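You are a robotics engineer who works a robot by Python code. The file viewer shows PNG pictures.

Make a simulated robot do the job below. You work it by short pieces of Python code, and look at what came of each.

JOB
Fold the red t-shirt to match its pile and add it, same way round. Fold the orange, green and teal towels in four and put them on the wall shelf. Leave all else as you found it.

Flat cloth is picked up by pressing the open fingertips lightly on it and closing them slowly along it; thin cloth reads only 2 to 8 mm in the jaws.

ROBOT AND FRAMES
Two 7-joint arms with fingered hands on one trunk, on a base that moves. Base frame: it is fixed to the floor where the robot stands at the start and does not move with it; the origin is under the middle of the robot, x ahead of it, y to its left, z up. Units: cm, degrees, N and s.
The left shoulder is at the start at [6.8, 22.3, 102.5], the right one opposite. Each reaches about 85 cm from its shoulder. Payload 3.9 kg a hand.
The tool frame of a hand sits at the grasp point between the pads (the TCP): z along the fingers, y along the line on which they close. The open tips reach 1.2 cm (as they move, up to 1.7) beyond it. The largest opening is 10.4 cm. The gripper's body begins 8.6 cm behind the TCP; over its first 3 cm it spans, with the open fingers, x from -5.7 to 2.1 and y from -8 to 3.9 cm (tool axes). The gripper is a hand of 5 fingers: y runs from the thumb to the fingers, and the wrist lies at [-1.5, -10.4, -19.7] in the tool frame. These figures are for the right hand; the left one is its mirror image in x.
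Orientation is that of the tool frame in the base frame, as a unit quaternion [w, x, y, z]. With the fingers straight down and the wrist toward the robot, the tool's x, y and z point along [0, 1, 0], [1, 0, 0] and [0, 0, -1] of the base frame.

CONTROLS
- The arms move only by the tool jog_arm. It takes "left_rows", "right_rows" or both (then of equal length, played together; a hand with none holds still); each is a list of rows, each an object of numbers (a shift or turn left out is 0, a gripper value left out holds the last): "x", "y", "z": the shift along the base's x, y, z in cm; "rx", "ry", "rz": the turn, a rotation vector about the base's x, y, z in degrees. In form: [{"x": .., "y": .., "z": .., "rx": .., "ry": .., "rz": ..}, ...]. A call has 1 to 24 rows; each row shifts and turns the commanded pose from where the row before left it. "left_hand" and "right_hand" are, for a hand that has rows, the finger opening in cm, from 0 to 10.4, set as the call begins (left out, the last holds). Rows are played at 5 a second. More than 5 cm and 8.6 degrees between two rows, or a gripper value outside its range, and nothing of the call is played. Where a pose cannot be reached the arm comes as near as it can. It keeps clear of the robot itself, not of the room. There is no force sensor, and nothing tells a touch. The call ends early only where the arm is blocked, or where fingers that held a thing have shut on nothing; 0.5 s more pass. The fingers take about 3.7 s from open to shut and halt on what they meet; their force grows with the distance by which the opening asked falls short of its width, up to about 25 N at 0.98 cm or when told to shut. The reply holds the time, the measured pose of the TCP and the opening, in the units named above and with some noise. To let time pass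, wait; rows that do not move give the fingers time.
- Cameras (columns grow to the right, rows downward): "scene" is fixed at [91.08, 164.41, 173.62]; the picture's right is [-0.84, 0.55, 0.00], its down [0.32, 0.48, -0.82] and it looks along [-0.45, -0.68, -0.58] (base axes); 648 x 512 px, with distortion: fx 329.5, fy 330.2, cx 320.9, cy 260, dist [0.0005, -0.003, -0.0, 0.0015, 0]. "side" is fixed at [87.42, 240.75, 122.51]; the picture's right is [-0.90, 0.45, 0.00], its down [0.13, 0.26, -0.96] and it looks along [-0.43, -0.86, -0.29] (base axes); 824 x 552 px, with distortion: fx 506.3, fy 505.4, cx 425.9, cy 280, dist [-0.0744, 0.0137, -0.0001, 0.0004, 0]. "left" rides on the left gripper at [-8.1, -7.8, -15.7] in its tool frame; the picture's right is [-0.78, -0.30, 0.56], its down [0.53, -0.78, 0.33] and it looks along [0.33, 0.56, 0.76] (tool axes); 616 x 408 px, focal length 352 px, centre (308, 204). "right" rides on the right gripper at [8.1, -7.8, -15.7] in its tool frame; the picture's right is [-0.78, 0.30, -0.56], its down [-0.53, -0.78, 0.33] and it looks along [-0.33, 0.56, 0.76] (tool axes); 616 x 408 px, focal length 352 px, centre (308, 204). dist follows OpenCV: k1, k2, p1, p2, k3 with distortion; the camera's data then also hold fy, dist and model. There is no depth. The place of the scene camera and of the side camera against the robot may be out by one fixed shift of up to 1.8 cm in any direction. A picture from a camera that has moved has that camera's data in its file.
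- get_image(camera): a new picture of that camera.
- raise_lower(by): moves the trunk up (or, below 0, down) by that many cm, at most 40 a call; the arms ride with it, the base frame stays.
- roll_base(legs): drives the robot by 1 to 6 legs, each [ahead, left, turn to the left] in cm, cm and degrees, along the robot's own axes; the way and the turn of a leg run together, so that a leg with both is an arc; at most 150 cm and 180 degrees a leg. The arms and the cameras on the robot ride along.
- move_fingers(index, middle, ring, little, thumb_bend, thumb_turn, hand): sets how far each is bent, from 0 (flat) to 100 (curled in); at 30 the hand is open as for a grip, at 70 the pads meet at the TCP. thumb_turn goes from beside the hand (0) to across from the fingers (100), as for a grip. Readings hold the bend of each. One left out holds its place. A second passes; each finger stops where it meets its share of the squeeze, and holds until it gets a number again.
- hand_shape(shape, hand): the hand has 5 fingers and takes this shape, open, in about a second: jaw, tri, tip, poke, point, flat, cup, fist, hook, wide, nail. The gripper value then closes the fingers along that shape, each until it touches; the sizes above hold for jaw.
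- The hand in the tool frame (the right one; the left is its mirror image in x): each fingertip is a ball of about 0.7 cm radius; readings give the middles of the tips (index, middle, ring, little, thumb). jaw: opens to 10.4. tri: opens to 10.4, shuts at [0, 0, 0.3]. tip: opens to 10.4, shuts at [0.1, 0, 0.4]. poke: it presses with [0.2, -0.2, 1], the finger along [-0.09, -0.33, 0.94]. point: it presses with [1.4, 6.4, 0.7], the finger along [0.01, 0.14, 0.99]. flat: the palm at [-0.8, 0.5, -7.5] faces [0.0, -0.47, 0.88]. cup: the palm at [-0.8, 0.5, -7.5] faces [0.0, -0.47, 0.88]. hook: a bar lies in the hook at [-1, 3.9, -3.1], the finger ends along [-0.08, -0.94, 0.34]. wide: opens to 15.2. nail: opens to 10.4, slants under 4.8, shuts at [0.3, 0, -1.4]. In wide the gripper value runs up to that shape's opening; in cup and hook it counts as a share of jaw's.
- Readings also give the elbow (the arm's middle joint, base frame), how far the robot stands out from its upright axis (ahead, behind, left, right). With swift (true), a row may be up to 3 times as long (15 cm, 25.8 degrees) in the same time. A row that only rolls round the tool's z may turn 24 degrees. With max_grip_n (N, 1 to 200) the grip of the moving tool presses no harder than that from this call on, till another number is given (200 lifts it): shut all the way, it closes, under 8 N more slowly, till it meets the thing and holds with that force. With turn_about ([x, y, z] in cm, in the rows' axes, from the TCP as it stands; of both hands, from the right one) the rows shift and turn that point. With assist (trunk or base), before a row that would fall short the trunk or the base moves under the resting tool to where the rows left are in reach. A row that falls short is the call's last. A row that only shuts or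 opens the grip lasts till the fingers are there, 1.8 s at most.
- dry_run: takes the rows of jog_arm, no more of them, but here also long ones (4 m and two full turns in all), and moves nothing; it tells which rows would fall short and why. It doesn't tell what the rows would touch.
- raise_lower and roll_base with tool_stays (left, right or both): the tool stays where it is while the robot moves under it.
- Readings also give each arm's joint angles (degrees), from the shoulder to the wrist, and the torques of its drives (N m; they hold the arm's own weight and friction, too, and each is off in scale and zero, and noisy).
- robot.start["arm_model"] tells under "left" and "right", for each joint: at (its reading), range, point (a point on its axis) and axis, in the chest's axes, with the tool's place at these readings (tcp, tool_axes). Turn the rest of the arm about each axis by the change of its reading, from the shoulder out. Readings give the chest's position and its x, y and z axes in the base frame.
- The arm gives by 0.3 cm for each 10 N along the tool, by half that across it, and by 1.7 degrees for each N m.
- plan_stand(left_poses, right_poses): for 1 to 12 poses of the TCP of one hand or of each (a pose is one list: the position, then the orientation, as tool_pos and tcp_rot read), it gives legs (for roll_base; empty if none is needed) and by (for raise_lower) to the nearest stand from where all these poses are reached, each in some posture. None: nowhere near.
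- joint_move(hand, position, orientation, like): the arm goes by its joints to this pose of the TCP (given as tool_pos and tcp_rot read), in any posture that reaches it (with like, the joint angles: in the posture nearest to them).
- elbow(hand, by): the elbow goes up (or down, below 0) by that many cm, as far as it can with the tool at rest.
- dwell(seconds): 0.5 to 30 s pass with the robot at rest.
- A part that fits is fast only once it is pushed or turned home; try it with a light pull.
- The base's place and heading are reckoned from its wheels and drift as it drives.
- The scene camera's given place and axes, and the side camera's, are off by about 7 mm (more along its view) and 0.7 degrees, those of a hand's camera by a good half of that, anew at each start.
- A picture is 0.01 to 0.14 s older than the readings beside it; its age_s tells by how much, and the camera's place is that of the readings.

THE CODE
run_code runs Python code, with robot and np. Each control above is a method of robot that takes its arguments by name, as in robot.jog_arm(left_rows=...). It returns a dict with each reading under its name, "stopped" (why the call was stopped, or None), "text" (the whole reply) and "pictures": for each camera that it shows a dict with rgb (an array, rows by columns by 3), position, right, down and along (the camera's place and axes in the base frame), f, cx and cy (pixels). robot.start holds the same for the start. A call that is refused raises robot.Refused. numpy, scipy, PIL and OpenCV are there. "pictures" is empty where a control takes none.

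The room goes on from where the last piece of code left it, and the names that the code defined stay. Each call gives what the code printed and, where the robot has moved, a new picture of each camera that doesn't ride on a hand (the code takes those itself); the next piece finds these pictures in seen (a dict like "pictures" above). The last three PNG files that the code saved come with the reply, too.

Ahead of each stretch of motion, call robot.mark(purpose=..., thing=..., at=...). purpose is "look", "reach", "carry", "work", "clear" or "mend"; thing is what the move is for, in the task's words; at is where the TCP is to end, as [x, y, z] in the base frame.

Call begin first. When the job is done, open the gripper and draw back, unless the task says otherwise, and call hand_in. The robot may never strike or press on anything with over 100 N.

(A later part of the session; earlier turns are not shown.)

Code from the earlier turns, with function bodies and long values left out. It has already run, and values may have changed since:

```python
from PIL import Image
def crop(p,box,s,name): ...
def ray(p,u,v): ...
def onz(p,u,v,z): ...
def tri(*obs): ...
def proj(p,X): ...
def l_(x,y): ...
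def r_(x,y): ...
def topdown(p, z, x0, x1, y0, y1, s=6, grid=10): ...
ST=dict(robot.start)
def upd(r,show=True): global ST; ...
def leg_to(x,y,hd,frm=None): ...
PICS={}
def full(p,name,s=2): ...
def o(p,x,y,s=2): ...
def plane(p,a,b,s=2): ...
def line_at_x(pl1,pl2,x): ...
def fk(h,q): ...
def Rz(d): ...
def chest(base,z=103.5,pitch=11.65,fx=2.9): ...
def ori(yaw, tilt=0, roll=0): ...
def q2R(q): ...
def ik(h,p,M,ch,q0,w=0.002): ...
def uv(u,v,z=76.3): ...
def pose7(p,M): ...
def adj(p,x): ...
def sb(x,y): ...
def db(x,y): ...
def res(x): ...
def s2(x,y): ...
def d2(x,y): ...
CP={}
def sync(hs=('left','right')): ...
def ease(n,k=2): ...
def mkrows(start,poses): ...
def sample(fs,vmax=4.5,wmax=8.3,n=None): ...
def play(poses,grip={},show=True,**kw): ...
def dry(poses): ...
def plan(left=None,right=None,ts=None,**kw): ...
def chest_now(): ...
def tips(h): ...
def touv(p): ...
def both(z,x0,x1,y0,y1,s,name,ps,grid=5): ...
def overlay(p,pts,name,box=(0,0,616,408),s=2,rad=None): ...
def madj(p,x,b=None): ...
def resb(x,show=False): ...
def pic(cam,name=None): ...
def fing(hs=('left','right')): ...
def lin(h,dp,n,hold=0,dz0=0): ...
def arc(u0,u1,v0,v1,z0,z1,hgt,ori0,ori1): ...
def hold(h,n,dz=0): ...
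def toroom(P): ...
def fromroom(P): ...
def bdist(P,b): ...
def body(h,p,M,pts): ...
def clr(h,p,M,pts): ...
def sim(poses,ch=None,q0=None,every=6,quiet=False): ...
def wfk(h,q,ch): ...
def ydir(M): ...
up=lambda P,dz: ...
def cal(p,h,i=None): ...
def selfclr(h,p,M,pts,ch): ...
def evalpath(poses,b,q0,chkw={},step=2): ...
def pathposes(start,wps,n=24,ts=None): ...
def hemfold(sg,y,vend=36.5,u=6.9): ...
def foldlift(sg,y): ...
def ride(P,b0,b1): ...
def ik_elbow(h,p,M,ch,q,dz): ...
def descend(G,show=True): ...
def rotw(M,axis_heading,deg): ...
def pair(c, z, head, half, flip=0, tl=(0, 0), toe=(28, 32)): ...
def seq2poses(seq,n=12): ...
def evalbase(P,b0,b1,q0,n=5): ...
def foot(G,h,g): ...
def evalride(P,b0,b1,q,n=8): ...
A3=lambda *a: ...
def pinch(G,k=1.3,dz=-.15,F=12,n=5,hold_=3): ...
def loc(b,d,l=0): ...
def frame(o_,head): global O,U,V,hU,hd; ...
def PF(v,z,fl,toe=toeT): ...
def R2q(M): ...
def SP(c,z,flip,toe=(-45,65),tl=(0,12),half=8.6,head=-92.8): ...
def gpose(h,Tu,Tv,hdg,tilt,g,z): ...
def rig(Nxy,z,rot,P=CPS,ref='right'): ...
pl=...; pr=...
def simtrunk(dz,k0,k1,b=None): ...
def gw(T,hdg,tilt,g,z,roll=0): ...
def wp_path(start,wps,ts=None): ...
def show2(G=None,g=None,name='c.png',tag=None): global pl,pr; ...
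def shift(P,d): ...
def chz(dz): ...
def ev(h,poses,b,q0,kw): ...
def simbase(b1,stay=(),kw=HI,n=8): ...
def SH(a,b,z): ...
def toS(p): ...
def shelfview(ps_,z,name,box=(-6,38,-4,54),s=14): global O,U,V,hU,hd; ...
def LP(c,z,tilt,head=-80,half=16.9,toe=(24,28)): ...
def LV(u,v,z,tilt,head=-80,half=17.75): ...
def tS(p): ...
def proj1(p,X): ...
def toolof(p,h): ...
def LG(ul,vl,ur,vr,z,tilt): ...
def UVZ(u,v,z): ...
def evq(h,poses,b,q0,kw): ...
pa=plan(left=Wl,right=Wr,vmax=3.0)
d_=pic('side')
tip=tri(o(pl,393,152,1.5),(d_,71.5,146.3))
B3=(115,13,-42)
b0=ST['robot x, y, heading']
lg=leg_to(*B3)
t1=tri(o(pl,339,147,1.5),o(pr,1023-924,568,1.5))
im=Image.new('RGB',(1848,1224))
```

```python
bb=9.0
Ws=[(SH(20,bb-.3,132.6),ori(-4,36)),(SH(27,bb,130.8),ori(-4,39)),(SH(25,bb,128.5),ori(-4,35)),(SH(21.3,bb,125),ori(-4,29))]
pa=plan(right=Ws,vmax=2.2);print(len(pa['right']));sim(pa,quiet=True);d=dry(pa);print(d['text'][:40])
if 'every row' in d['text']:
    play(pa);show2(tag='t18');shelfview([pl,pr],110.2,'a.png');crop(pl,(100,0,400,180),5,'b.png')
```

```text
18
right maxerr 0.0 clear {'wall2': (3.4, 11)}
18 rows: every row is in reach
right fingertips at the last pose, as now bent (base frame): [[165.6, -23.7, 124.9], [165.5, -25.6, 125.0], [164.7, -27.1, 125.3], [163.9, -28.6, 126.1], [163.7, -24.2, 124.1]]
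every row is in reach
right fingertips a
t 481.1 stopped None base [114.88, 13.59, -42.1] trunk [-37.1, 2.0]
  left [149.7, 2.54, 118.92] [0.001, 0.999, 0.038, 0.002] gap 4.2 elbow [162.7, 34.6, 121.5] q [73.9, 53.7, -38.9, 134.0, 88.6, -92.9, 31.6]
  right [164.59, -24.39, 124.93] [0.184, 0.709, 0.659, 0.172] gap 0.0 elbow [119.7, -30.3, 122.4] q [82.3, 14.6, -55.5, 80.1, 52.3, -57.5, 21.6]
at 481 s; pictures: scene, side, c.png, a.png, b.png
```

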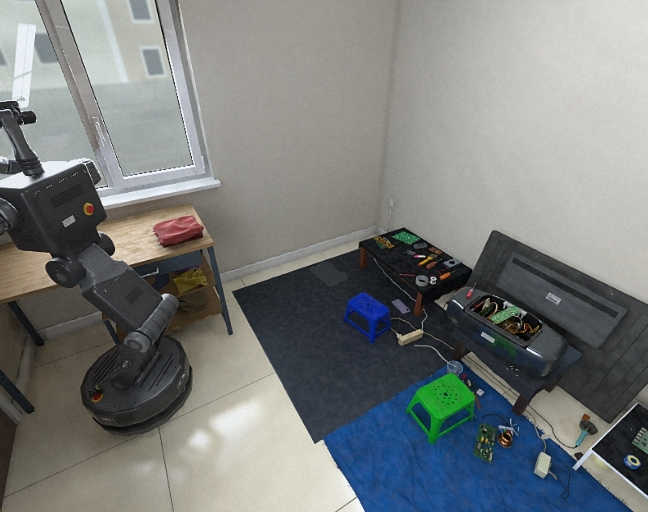

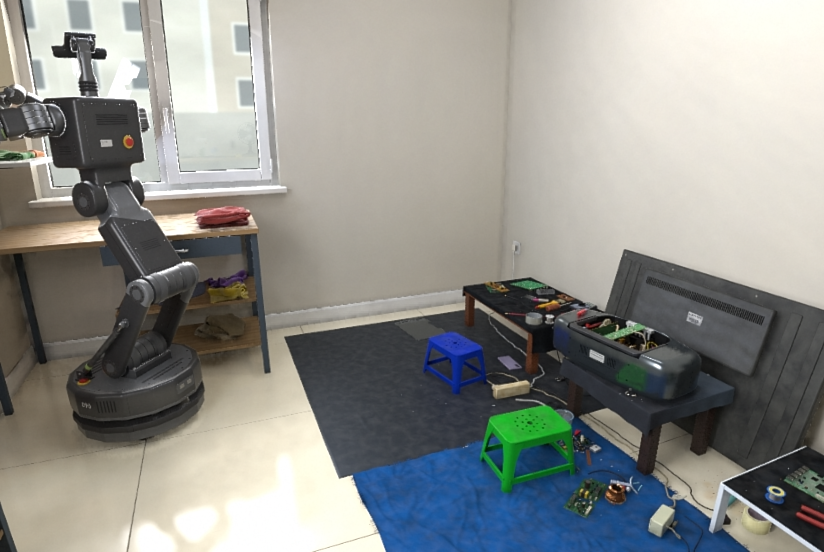

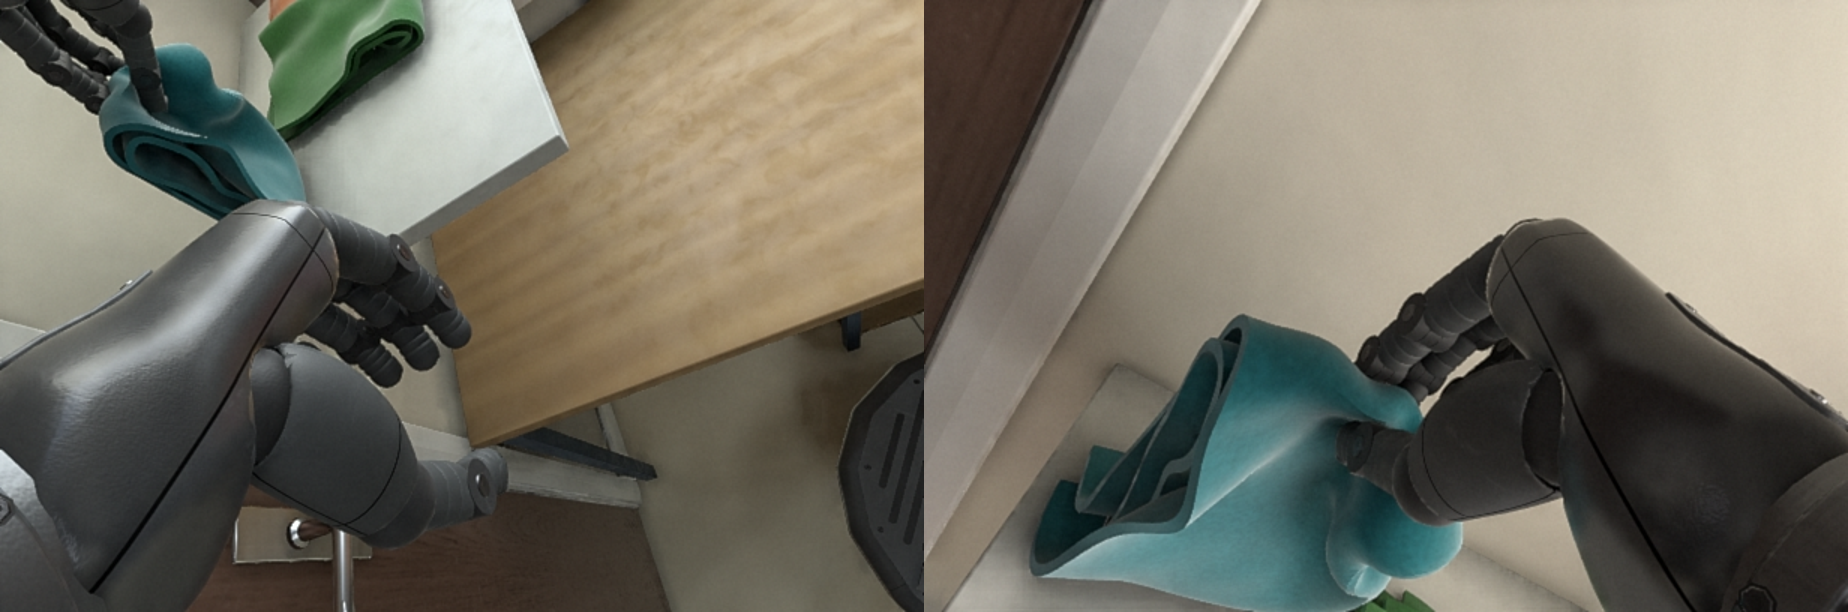

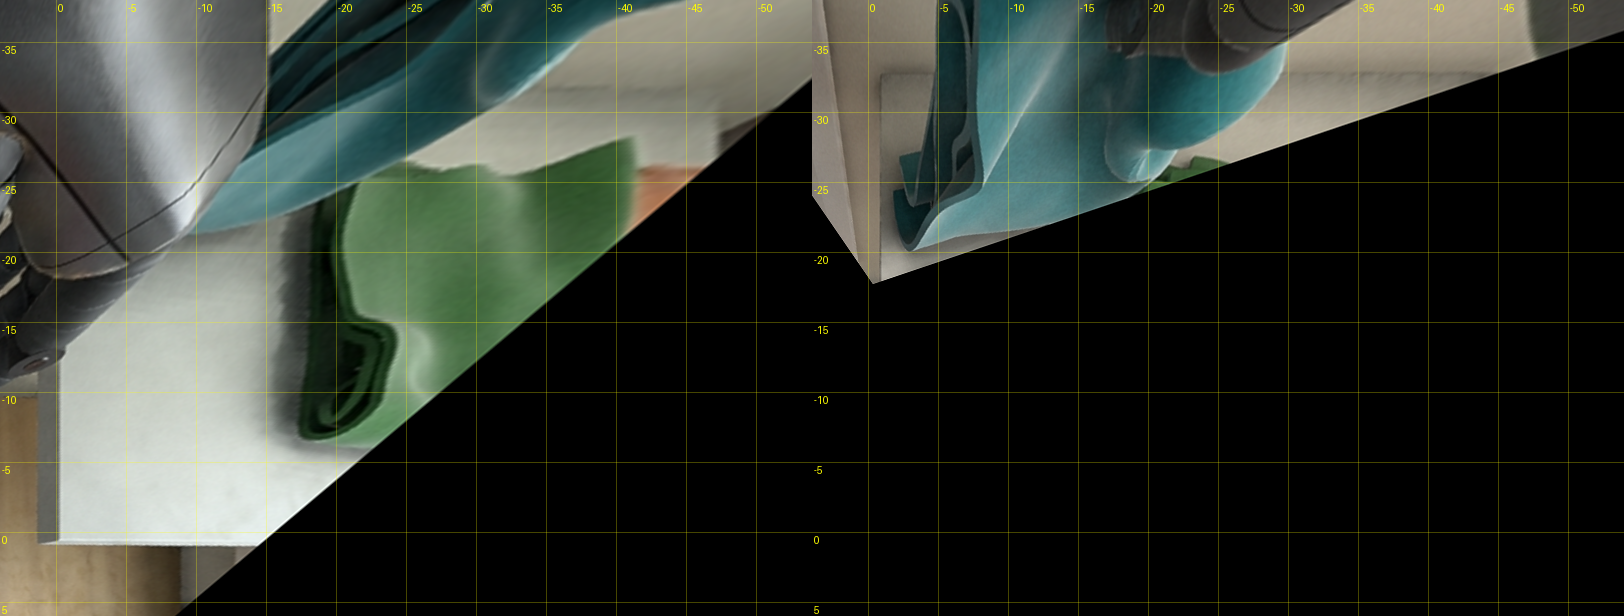

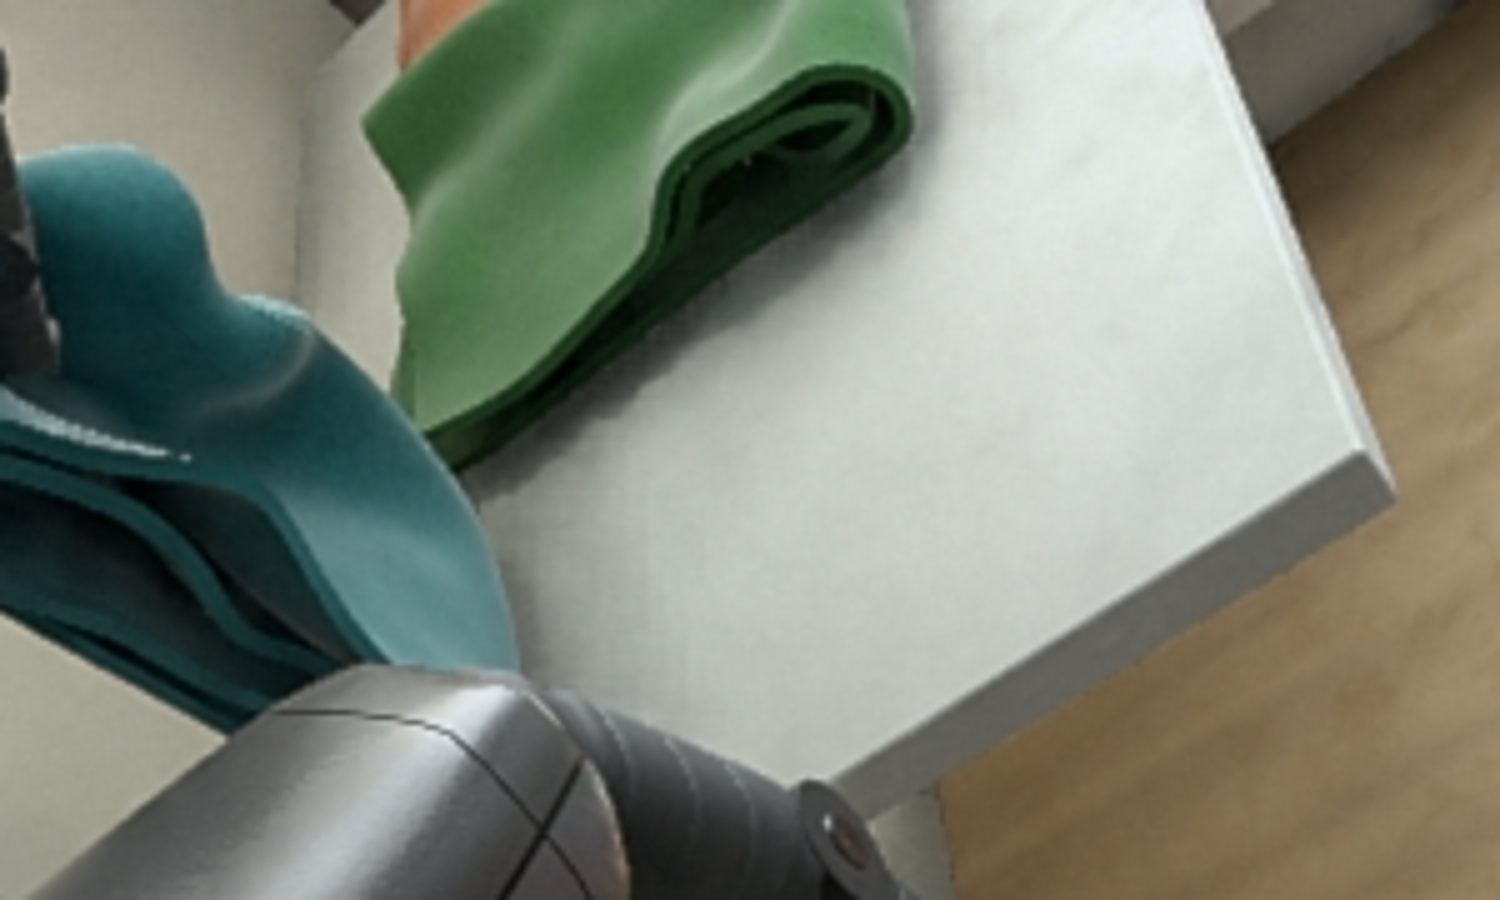

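```python
Ws=[(SH(15.5,9.2,119.6),ori(-4,20)),(SH(10.2,9.4,114.2),ori(-4,11))]
pa=plan(right=Ws,vmax=2.0);print(len(pa['right']));sim(pa,quiet=True)
play(pa);show2(tag='t19');shelfview([pl,pr],110.2,'a.png');crop(pl,(100,0,400,180),5,'b.png')
```

```text
10
right maxerr 0.0 clear {'shelf': (7.2, 9)}
t 483.6 stopped None base [114.88, 13.59, -42.1] trunk [-37.1, 2.0]
  left [149.68, 2.51, 118.92] [0.001, 0.999, 0.038, 0.002] gap 4.2 elbow [162.7, 34.6, 121.5] q [73.8, 53.7, -38.9, 134.0, 88.6, -92.9, 31.6]
  right [153.43, -24.04, 114.2] [0.07, 0.729, 0.678, 0.066] gap 0.0 elbow [113.2, -33.3, 118.8] q [74.7, 26.9, -58.1, 98.6, 58.1, -72.4, 25.4]
at 484 s; pictures: scene, side, c.png, a.png, b.png
```

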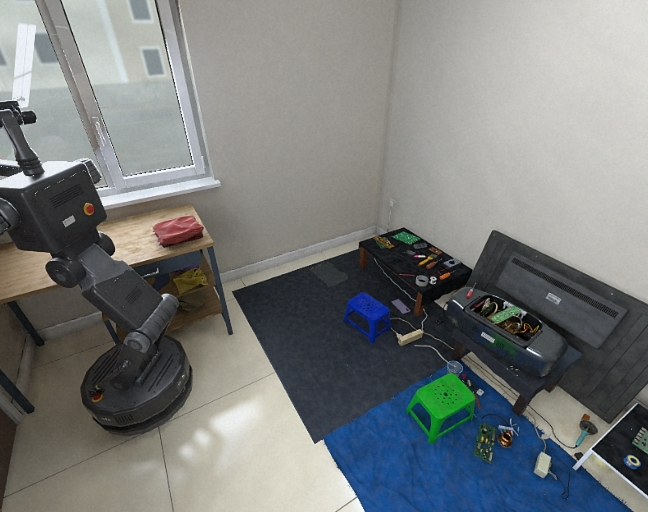

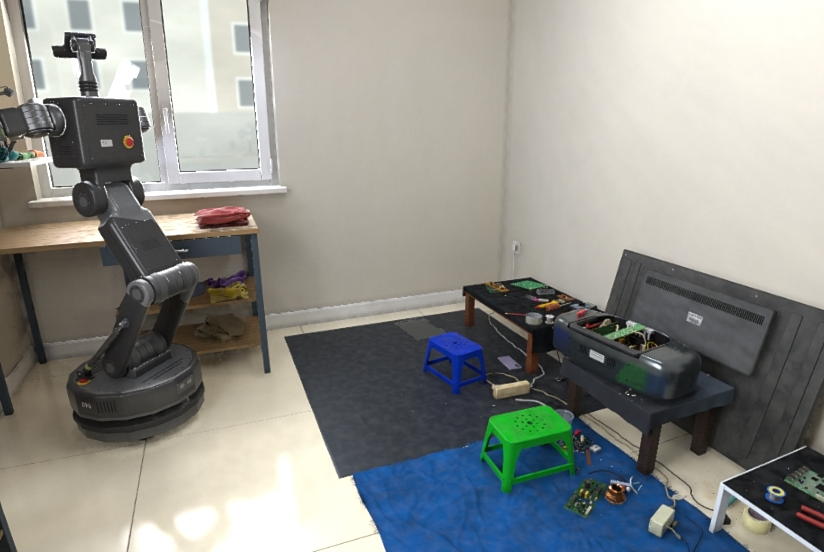

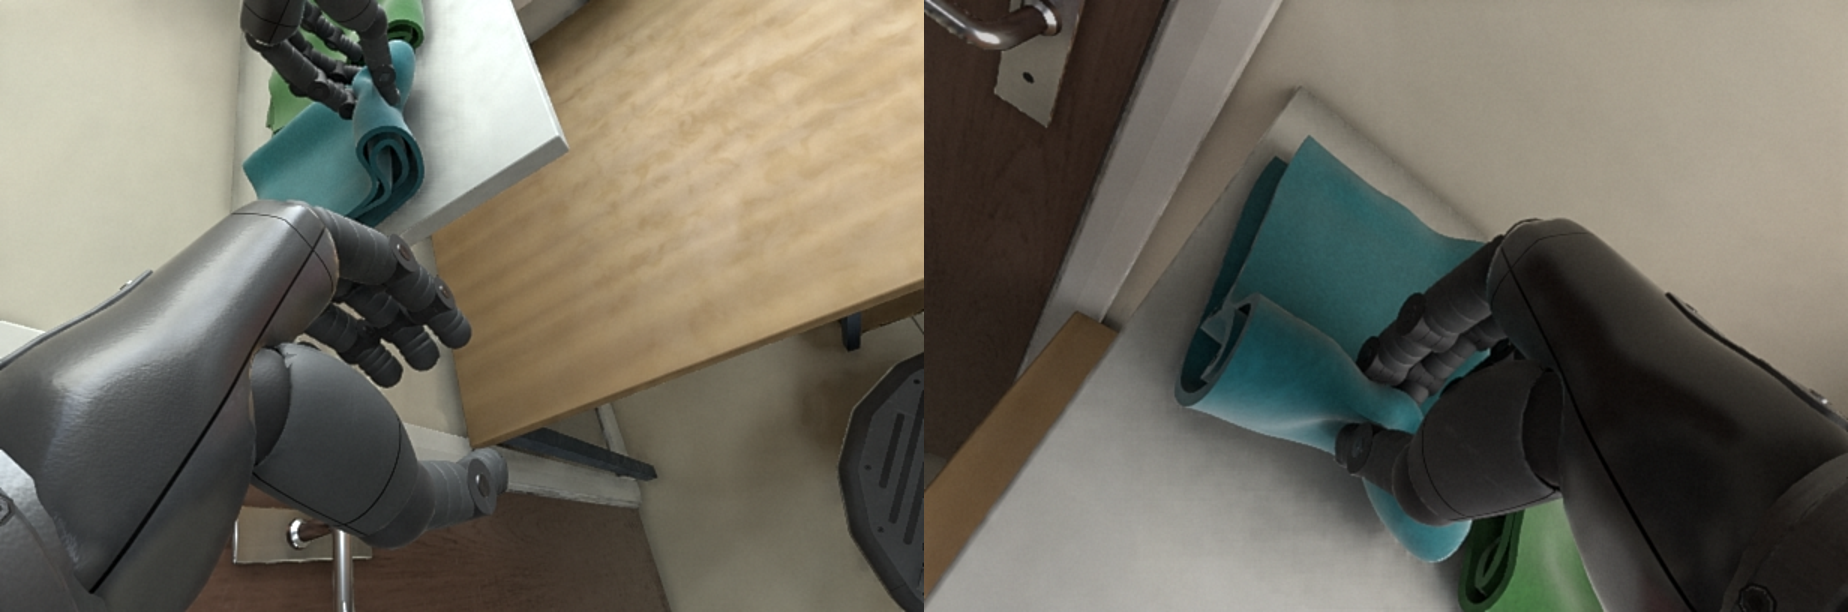

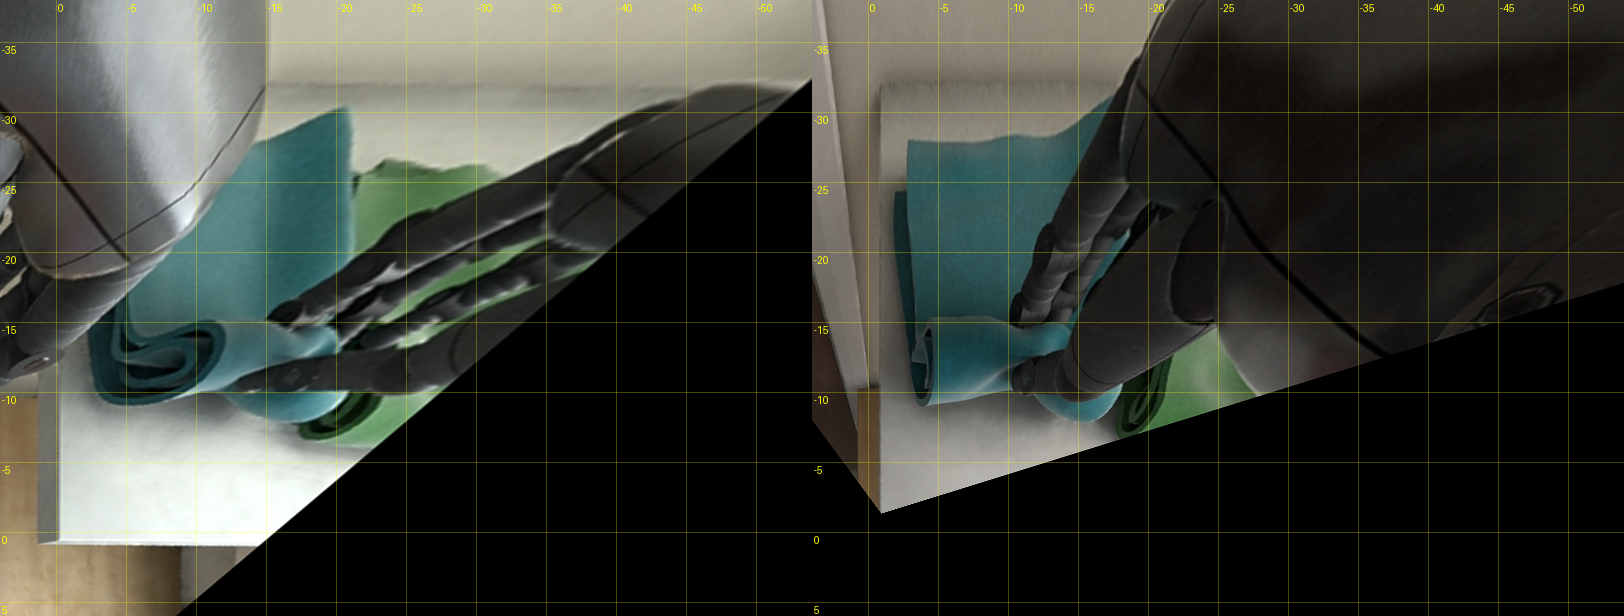

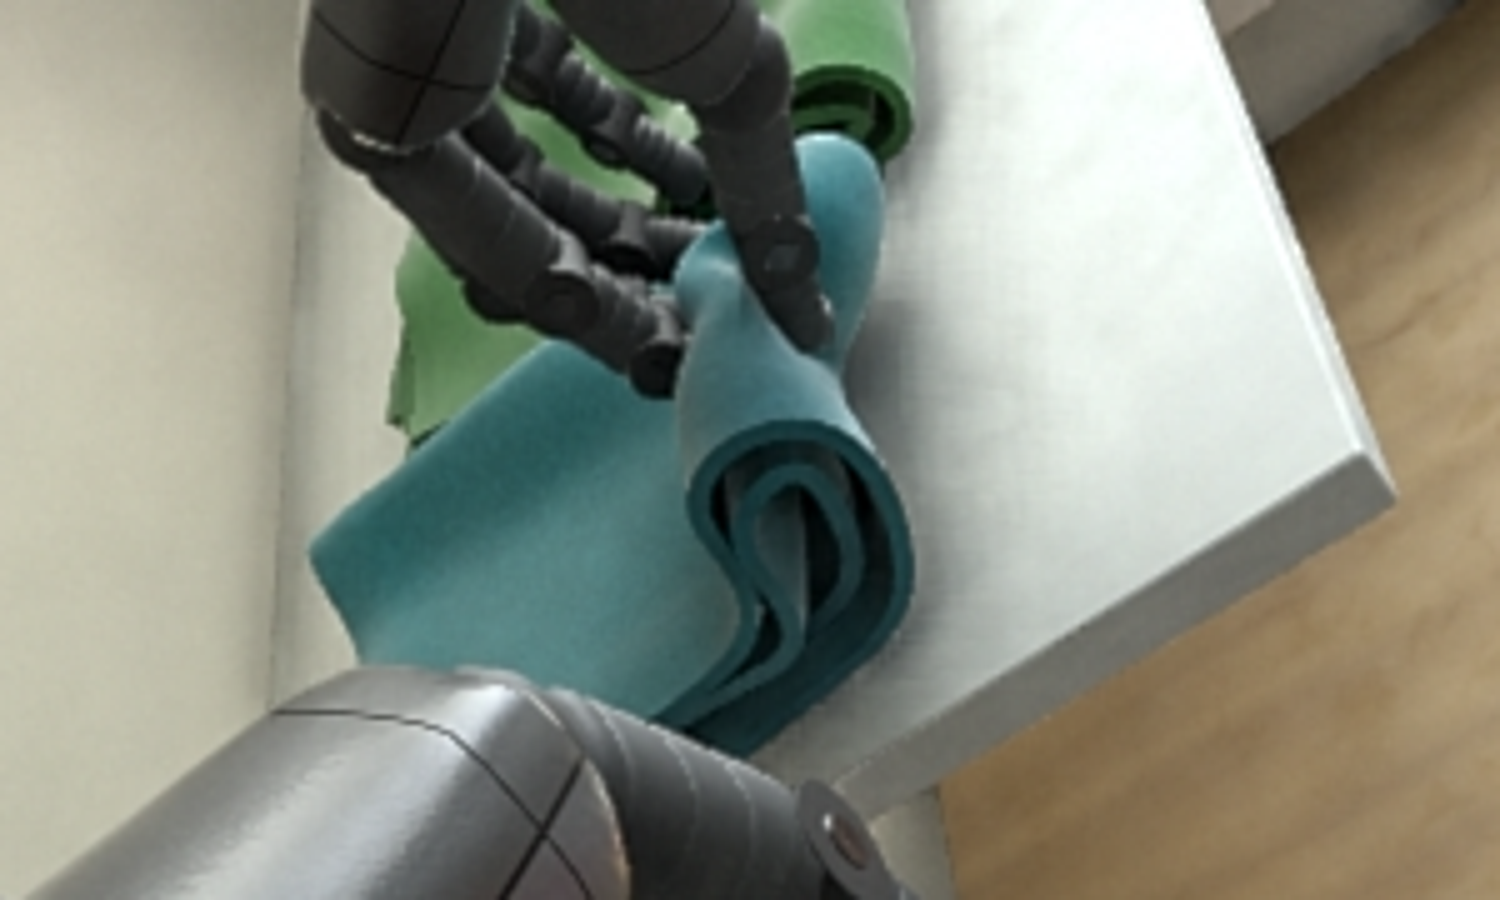

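```python
E=(SH(7.6,9.4,111.8),ori(-4,8))
play(plan(right=[E],n=4),show=False)
robot.mark(purpose='clear',thing='teal towel',at=[float(v) for v in SH(-4,9,124)])
play({'right':lin('right',-ydir(E[1])*1.8+A3(0,0,.1),7,1)},grip={'right':4.6})
show2(tag='t20');shelfview([pl,pr],110.4,'a.png');crop(pl,(100,0,400,180),5,'b.png')
```

```text
t 487.0 stopped None base [114.88, 13.59, -42.1] trunk [-37.1, 2.0]
  left [149.68, 2.51, 118.93] [0.001, 0.999, 0.038, 0.002] gap 4.2 elbow [162.7, 34.6, 121.5] q [74.0, 53.6, -38.9, 133.9, 88.7, -92.9, 31.6]
  right [149.11, -23.72, 111.99] [0.051, 0.729, 0.68, 0.049] gap 4.52 elbow [109.8, -34.4, 118.0] q [72.4, 32.8, -58.8, 106.6, 59.7, -74.1, 27.8]
at 487 s; pictures: scene, side, c.png, a.png, b.png
```

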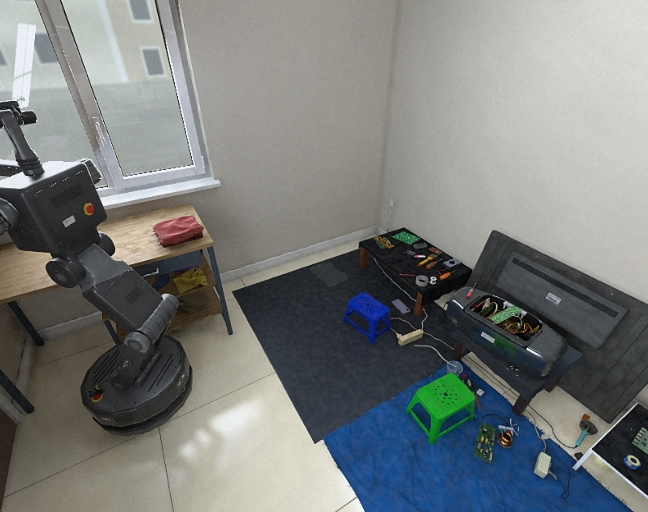

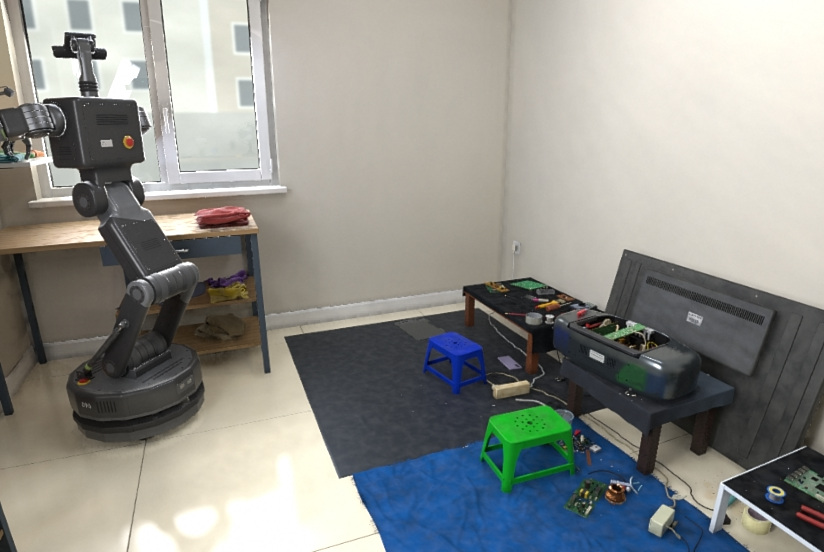

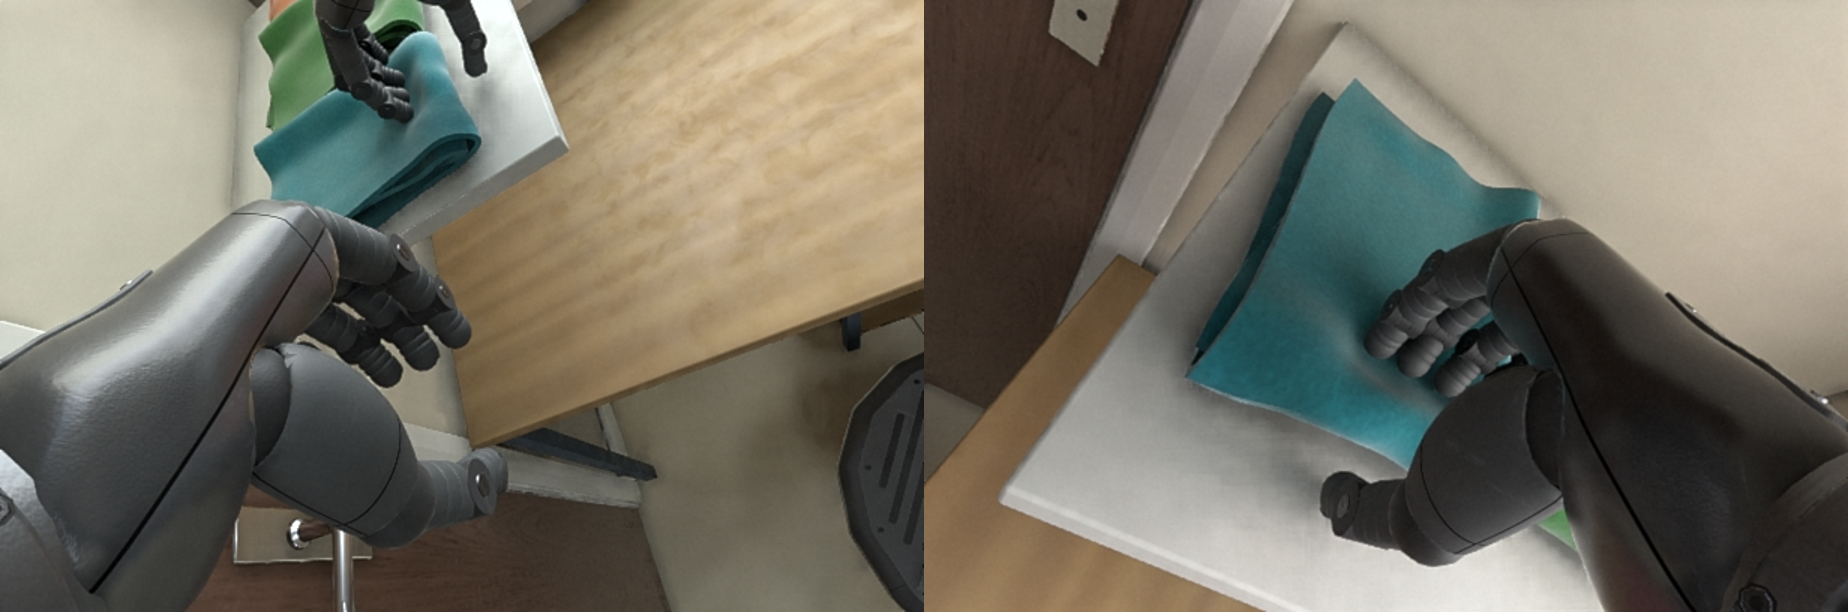

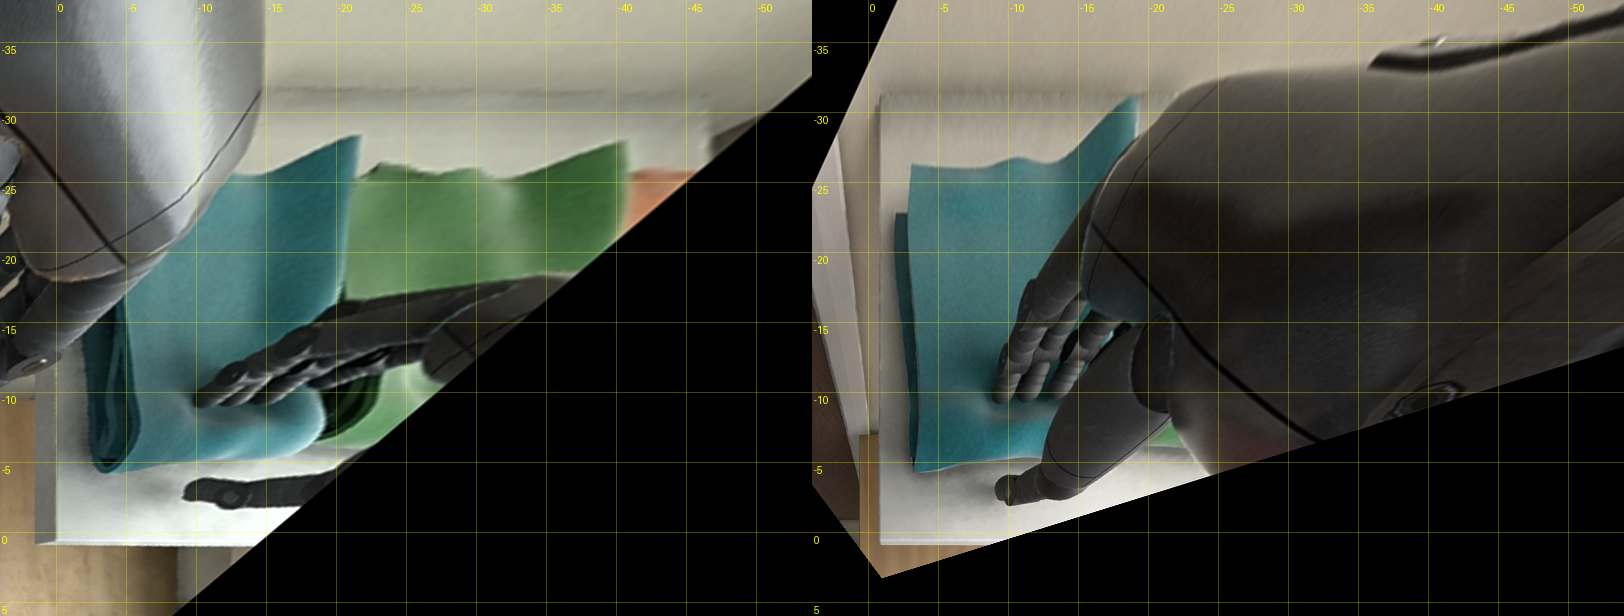

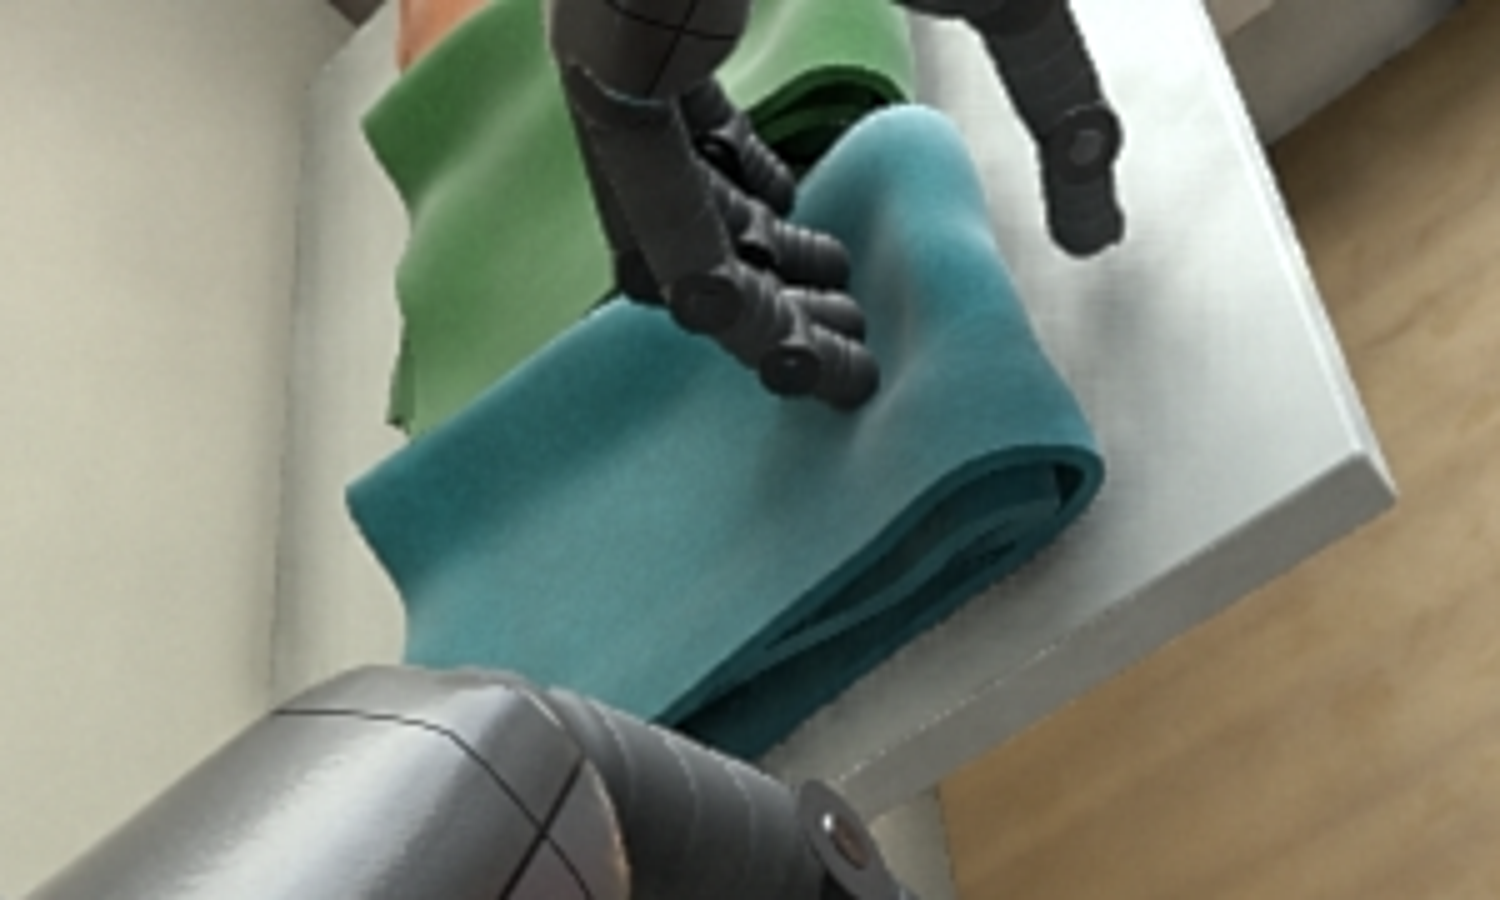

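```python
Ws=[(SH(5.6,9.4,116.5),ori(-4,8)),(SH(-2,13,124),ori(-12,6)),(SH(-10,18,126),ori(-28,4))]
pa=plan(right=Ws);print(len(pa['right']));sim(pa,quiet=True);d=dry(pa);print(d['text'][:40])
robot.mark(purpose='clear',thing='teal towel',at=[float(v) for v in Ws[-1][0]])
if 'every row' in d['text']:
    play(pa,grip={'right':6});show2(tag='t21');shelfview([pl,pr],110.8,'a.png')
```

```text
9
right maxerr 0.0 clear {'shelf': (5.8, 0)}
9 rows: every row is in reach
right fingertips at the last pose, as now bent (base frame): [[135.6, -32.0, 125.8], [134.8, -33.6, 125.8], [133.9, -35.0, 126.1], [133.6, -36.4, 127.4], [130.0, -29.7, 125.4]]
every row is in reach
right fingertips a
t 490.2 stopped None base [114.87, 13.59, -42.1] trunk [-37.1, 2.0]
  left [149.59, 2.45, 118.94] [0.001, 0.999, 0.038, 0.002] gap 4.2 elbow [162.7, 34.7, 121.6] q [73.5, 53.7, -39.0, 134.0, 88.3, -92.6, 31.4]
  right [132.71, -31.23, 125.93] [0.031, 0.857, 0.515, 0.02] gap 6.14 elbow [99.7, -36.6, 126.1] q [87.0, 51.7, -46.3, 116.8, 75.7, -99.4, 42.6]
at 490 s; pictures: scene, side, c.png, a.png
```

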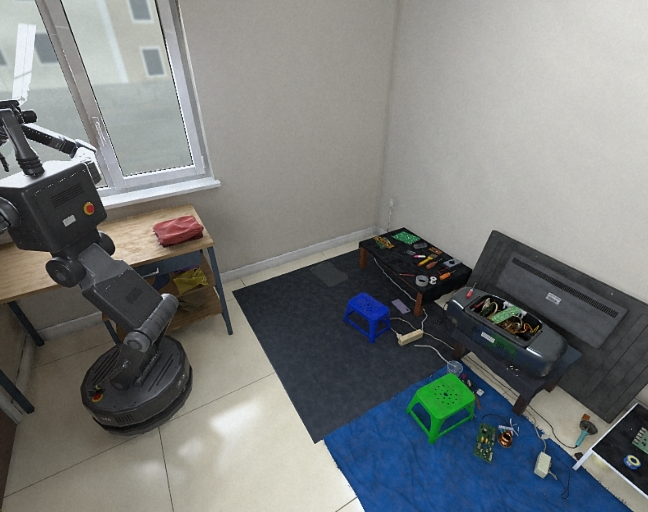

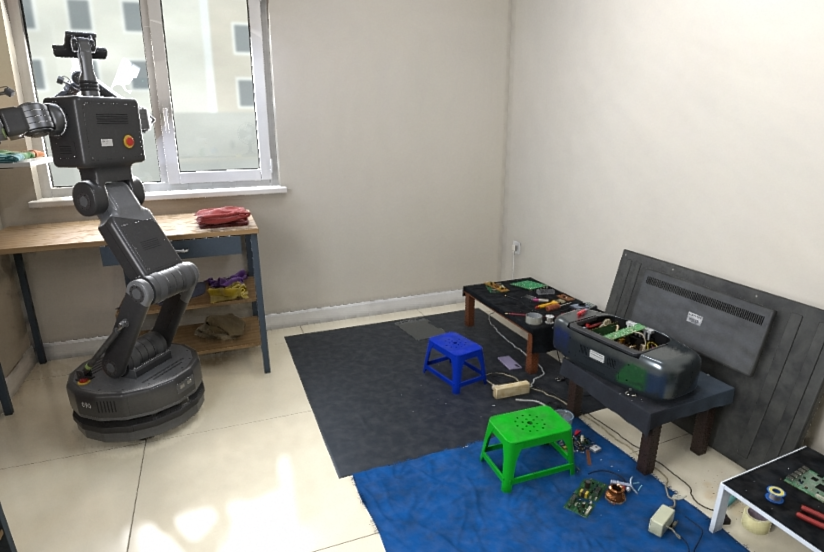

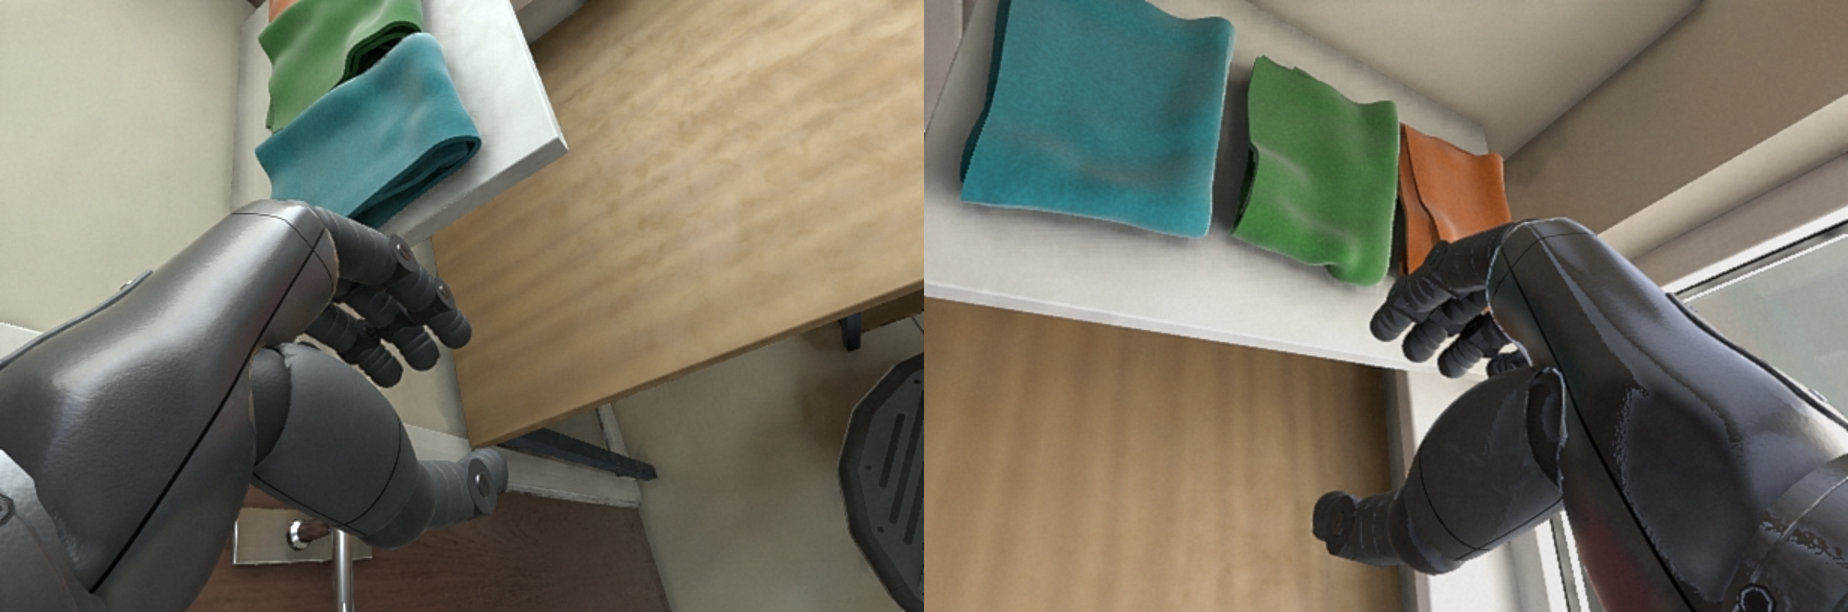

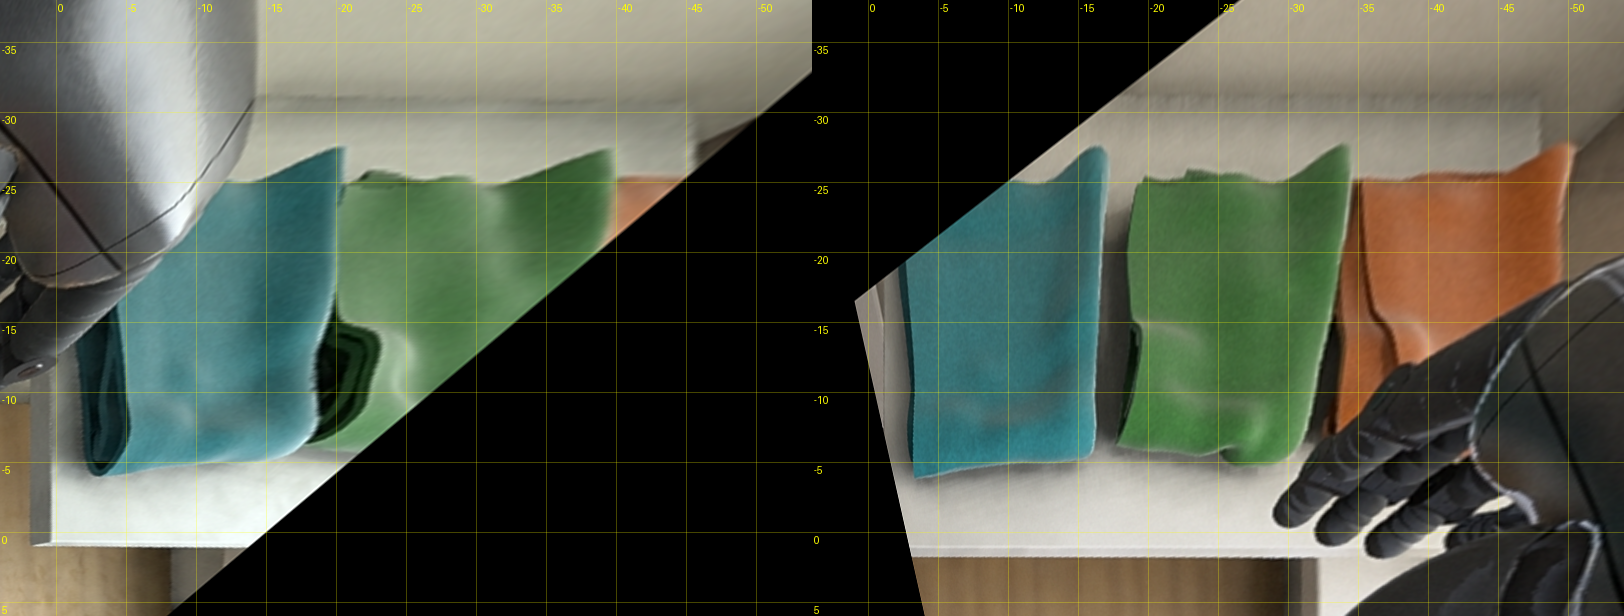

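```python
s0=robot.start['pictures'];s1={c:robot.get_image(camera=c)['pictures'][c] for c in ('scene','side')}
im=Image.new('RGB',(1648,1064))
for i,s in enumerate((s0,s1)):
    im.paste(Image.fromarray(s['scene']['rgb']),(824*i,0));im.paste(Image.fromarray(s['side']['rgb']),(824*i,512))
im.save('a.png')
im=Image.new('RGB',(1600,1200))
for i,s in enumerate((s0,s1)):
    im.paste(Image.fromarray(s['scene']['rgb']).crop((130,190,230,265)).resize((800,600),Image.BICUBIC),(800*i,0))
    im.paste(Image.fromarray(s['side']['rgb']).crop((90,195,290,345)).resize((800,600),Image.BICUBIC),(800*i,600))
im.save('b.png')
crop(pr,(0,0,420,230),4,'c.png')
```

```text
at 490 s; pictures: a.png, b.png, c.png
```

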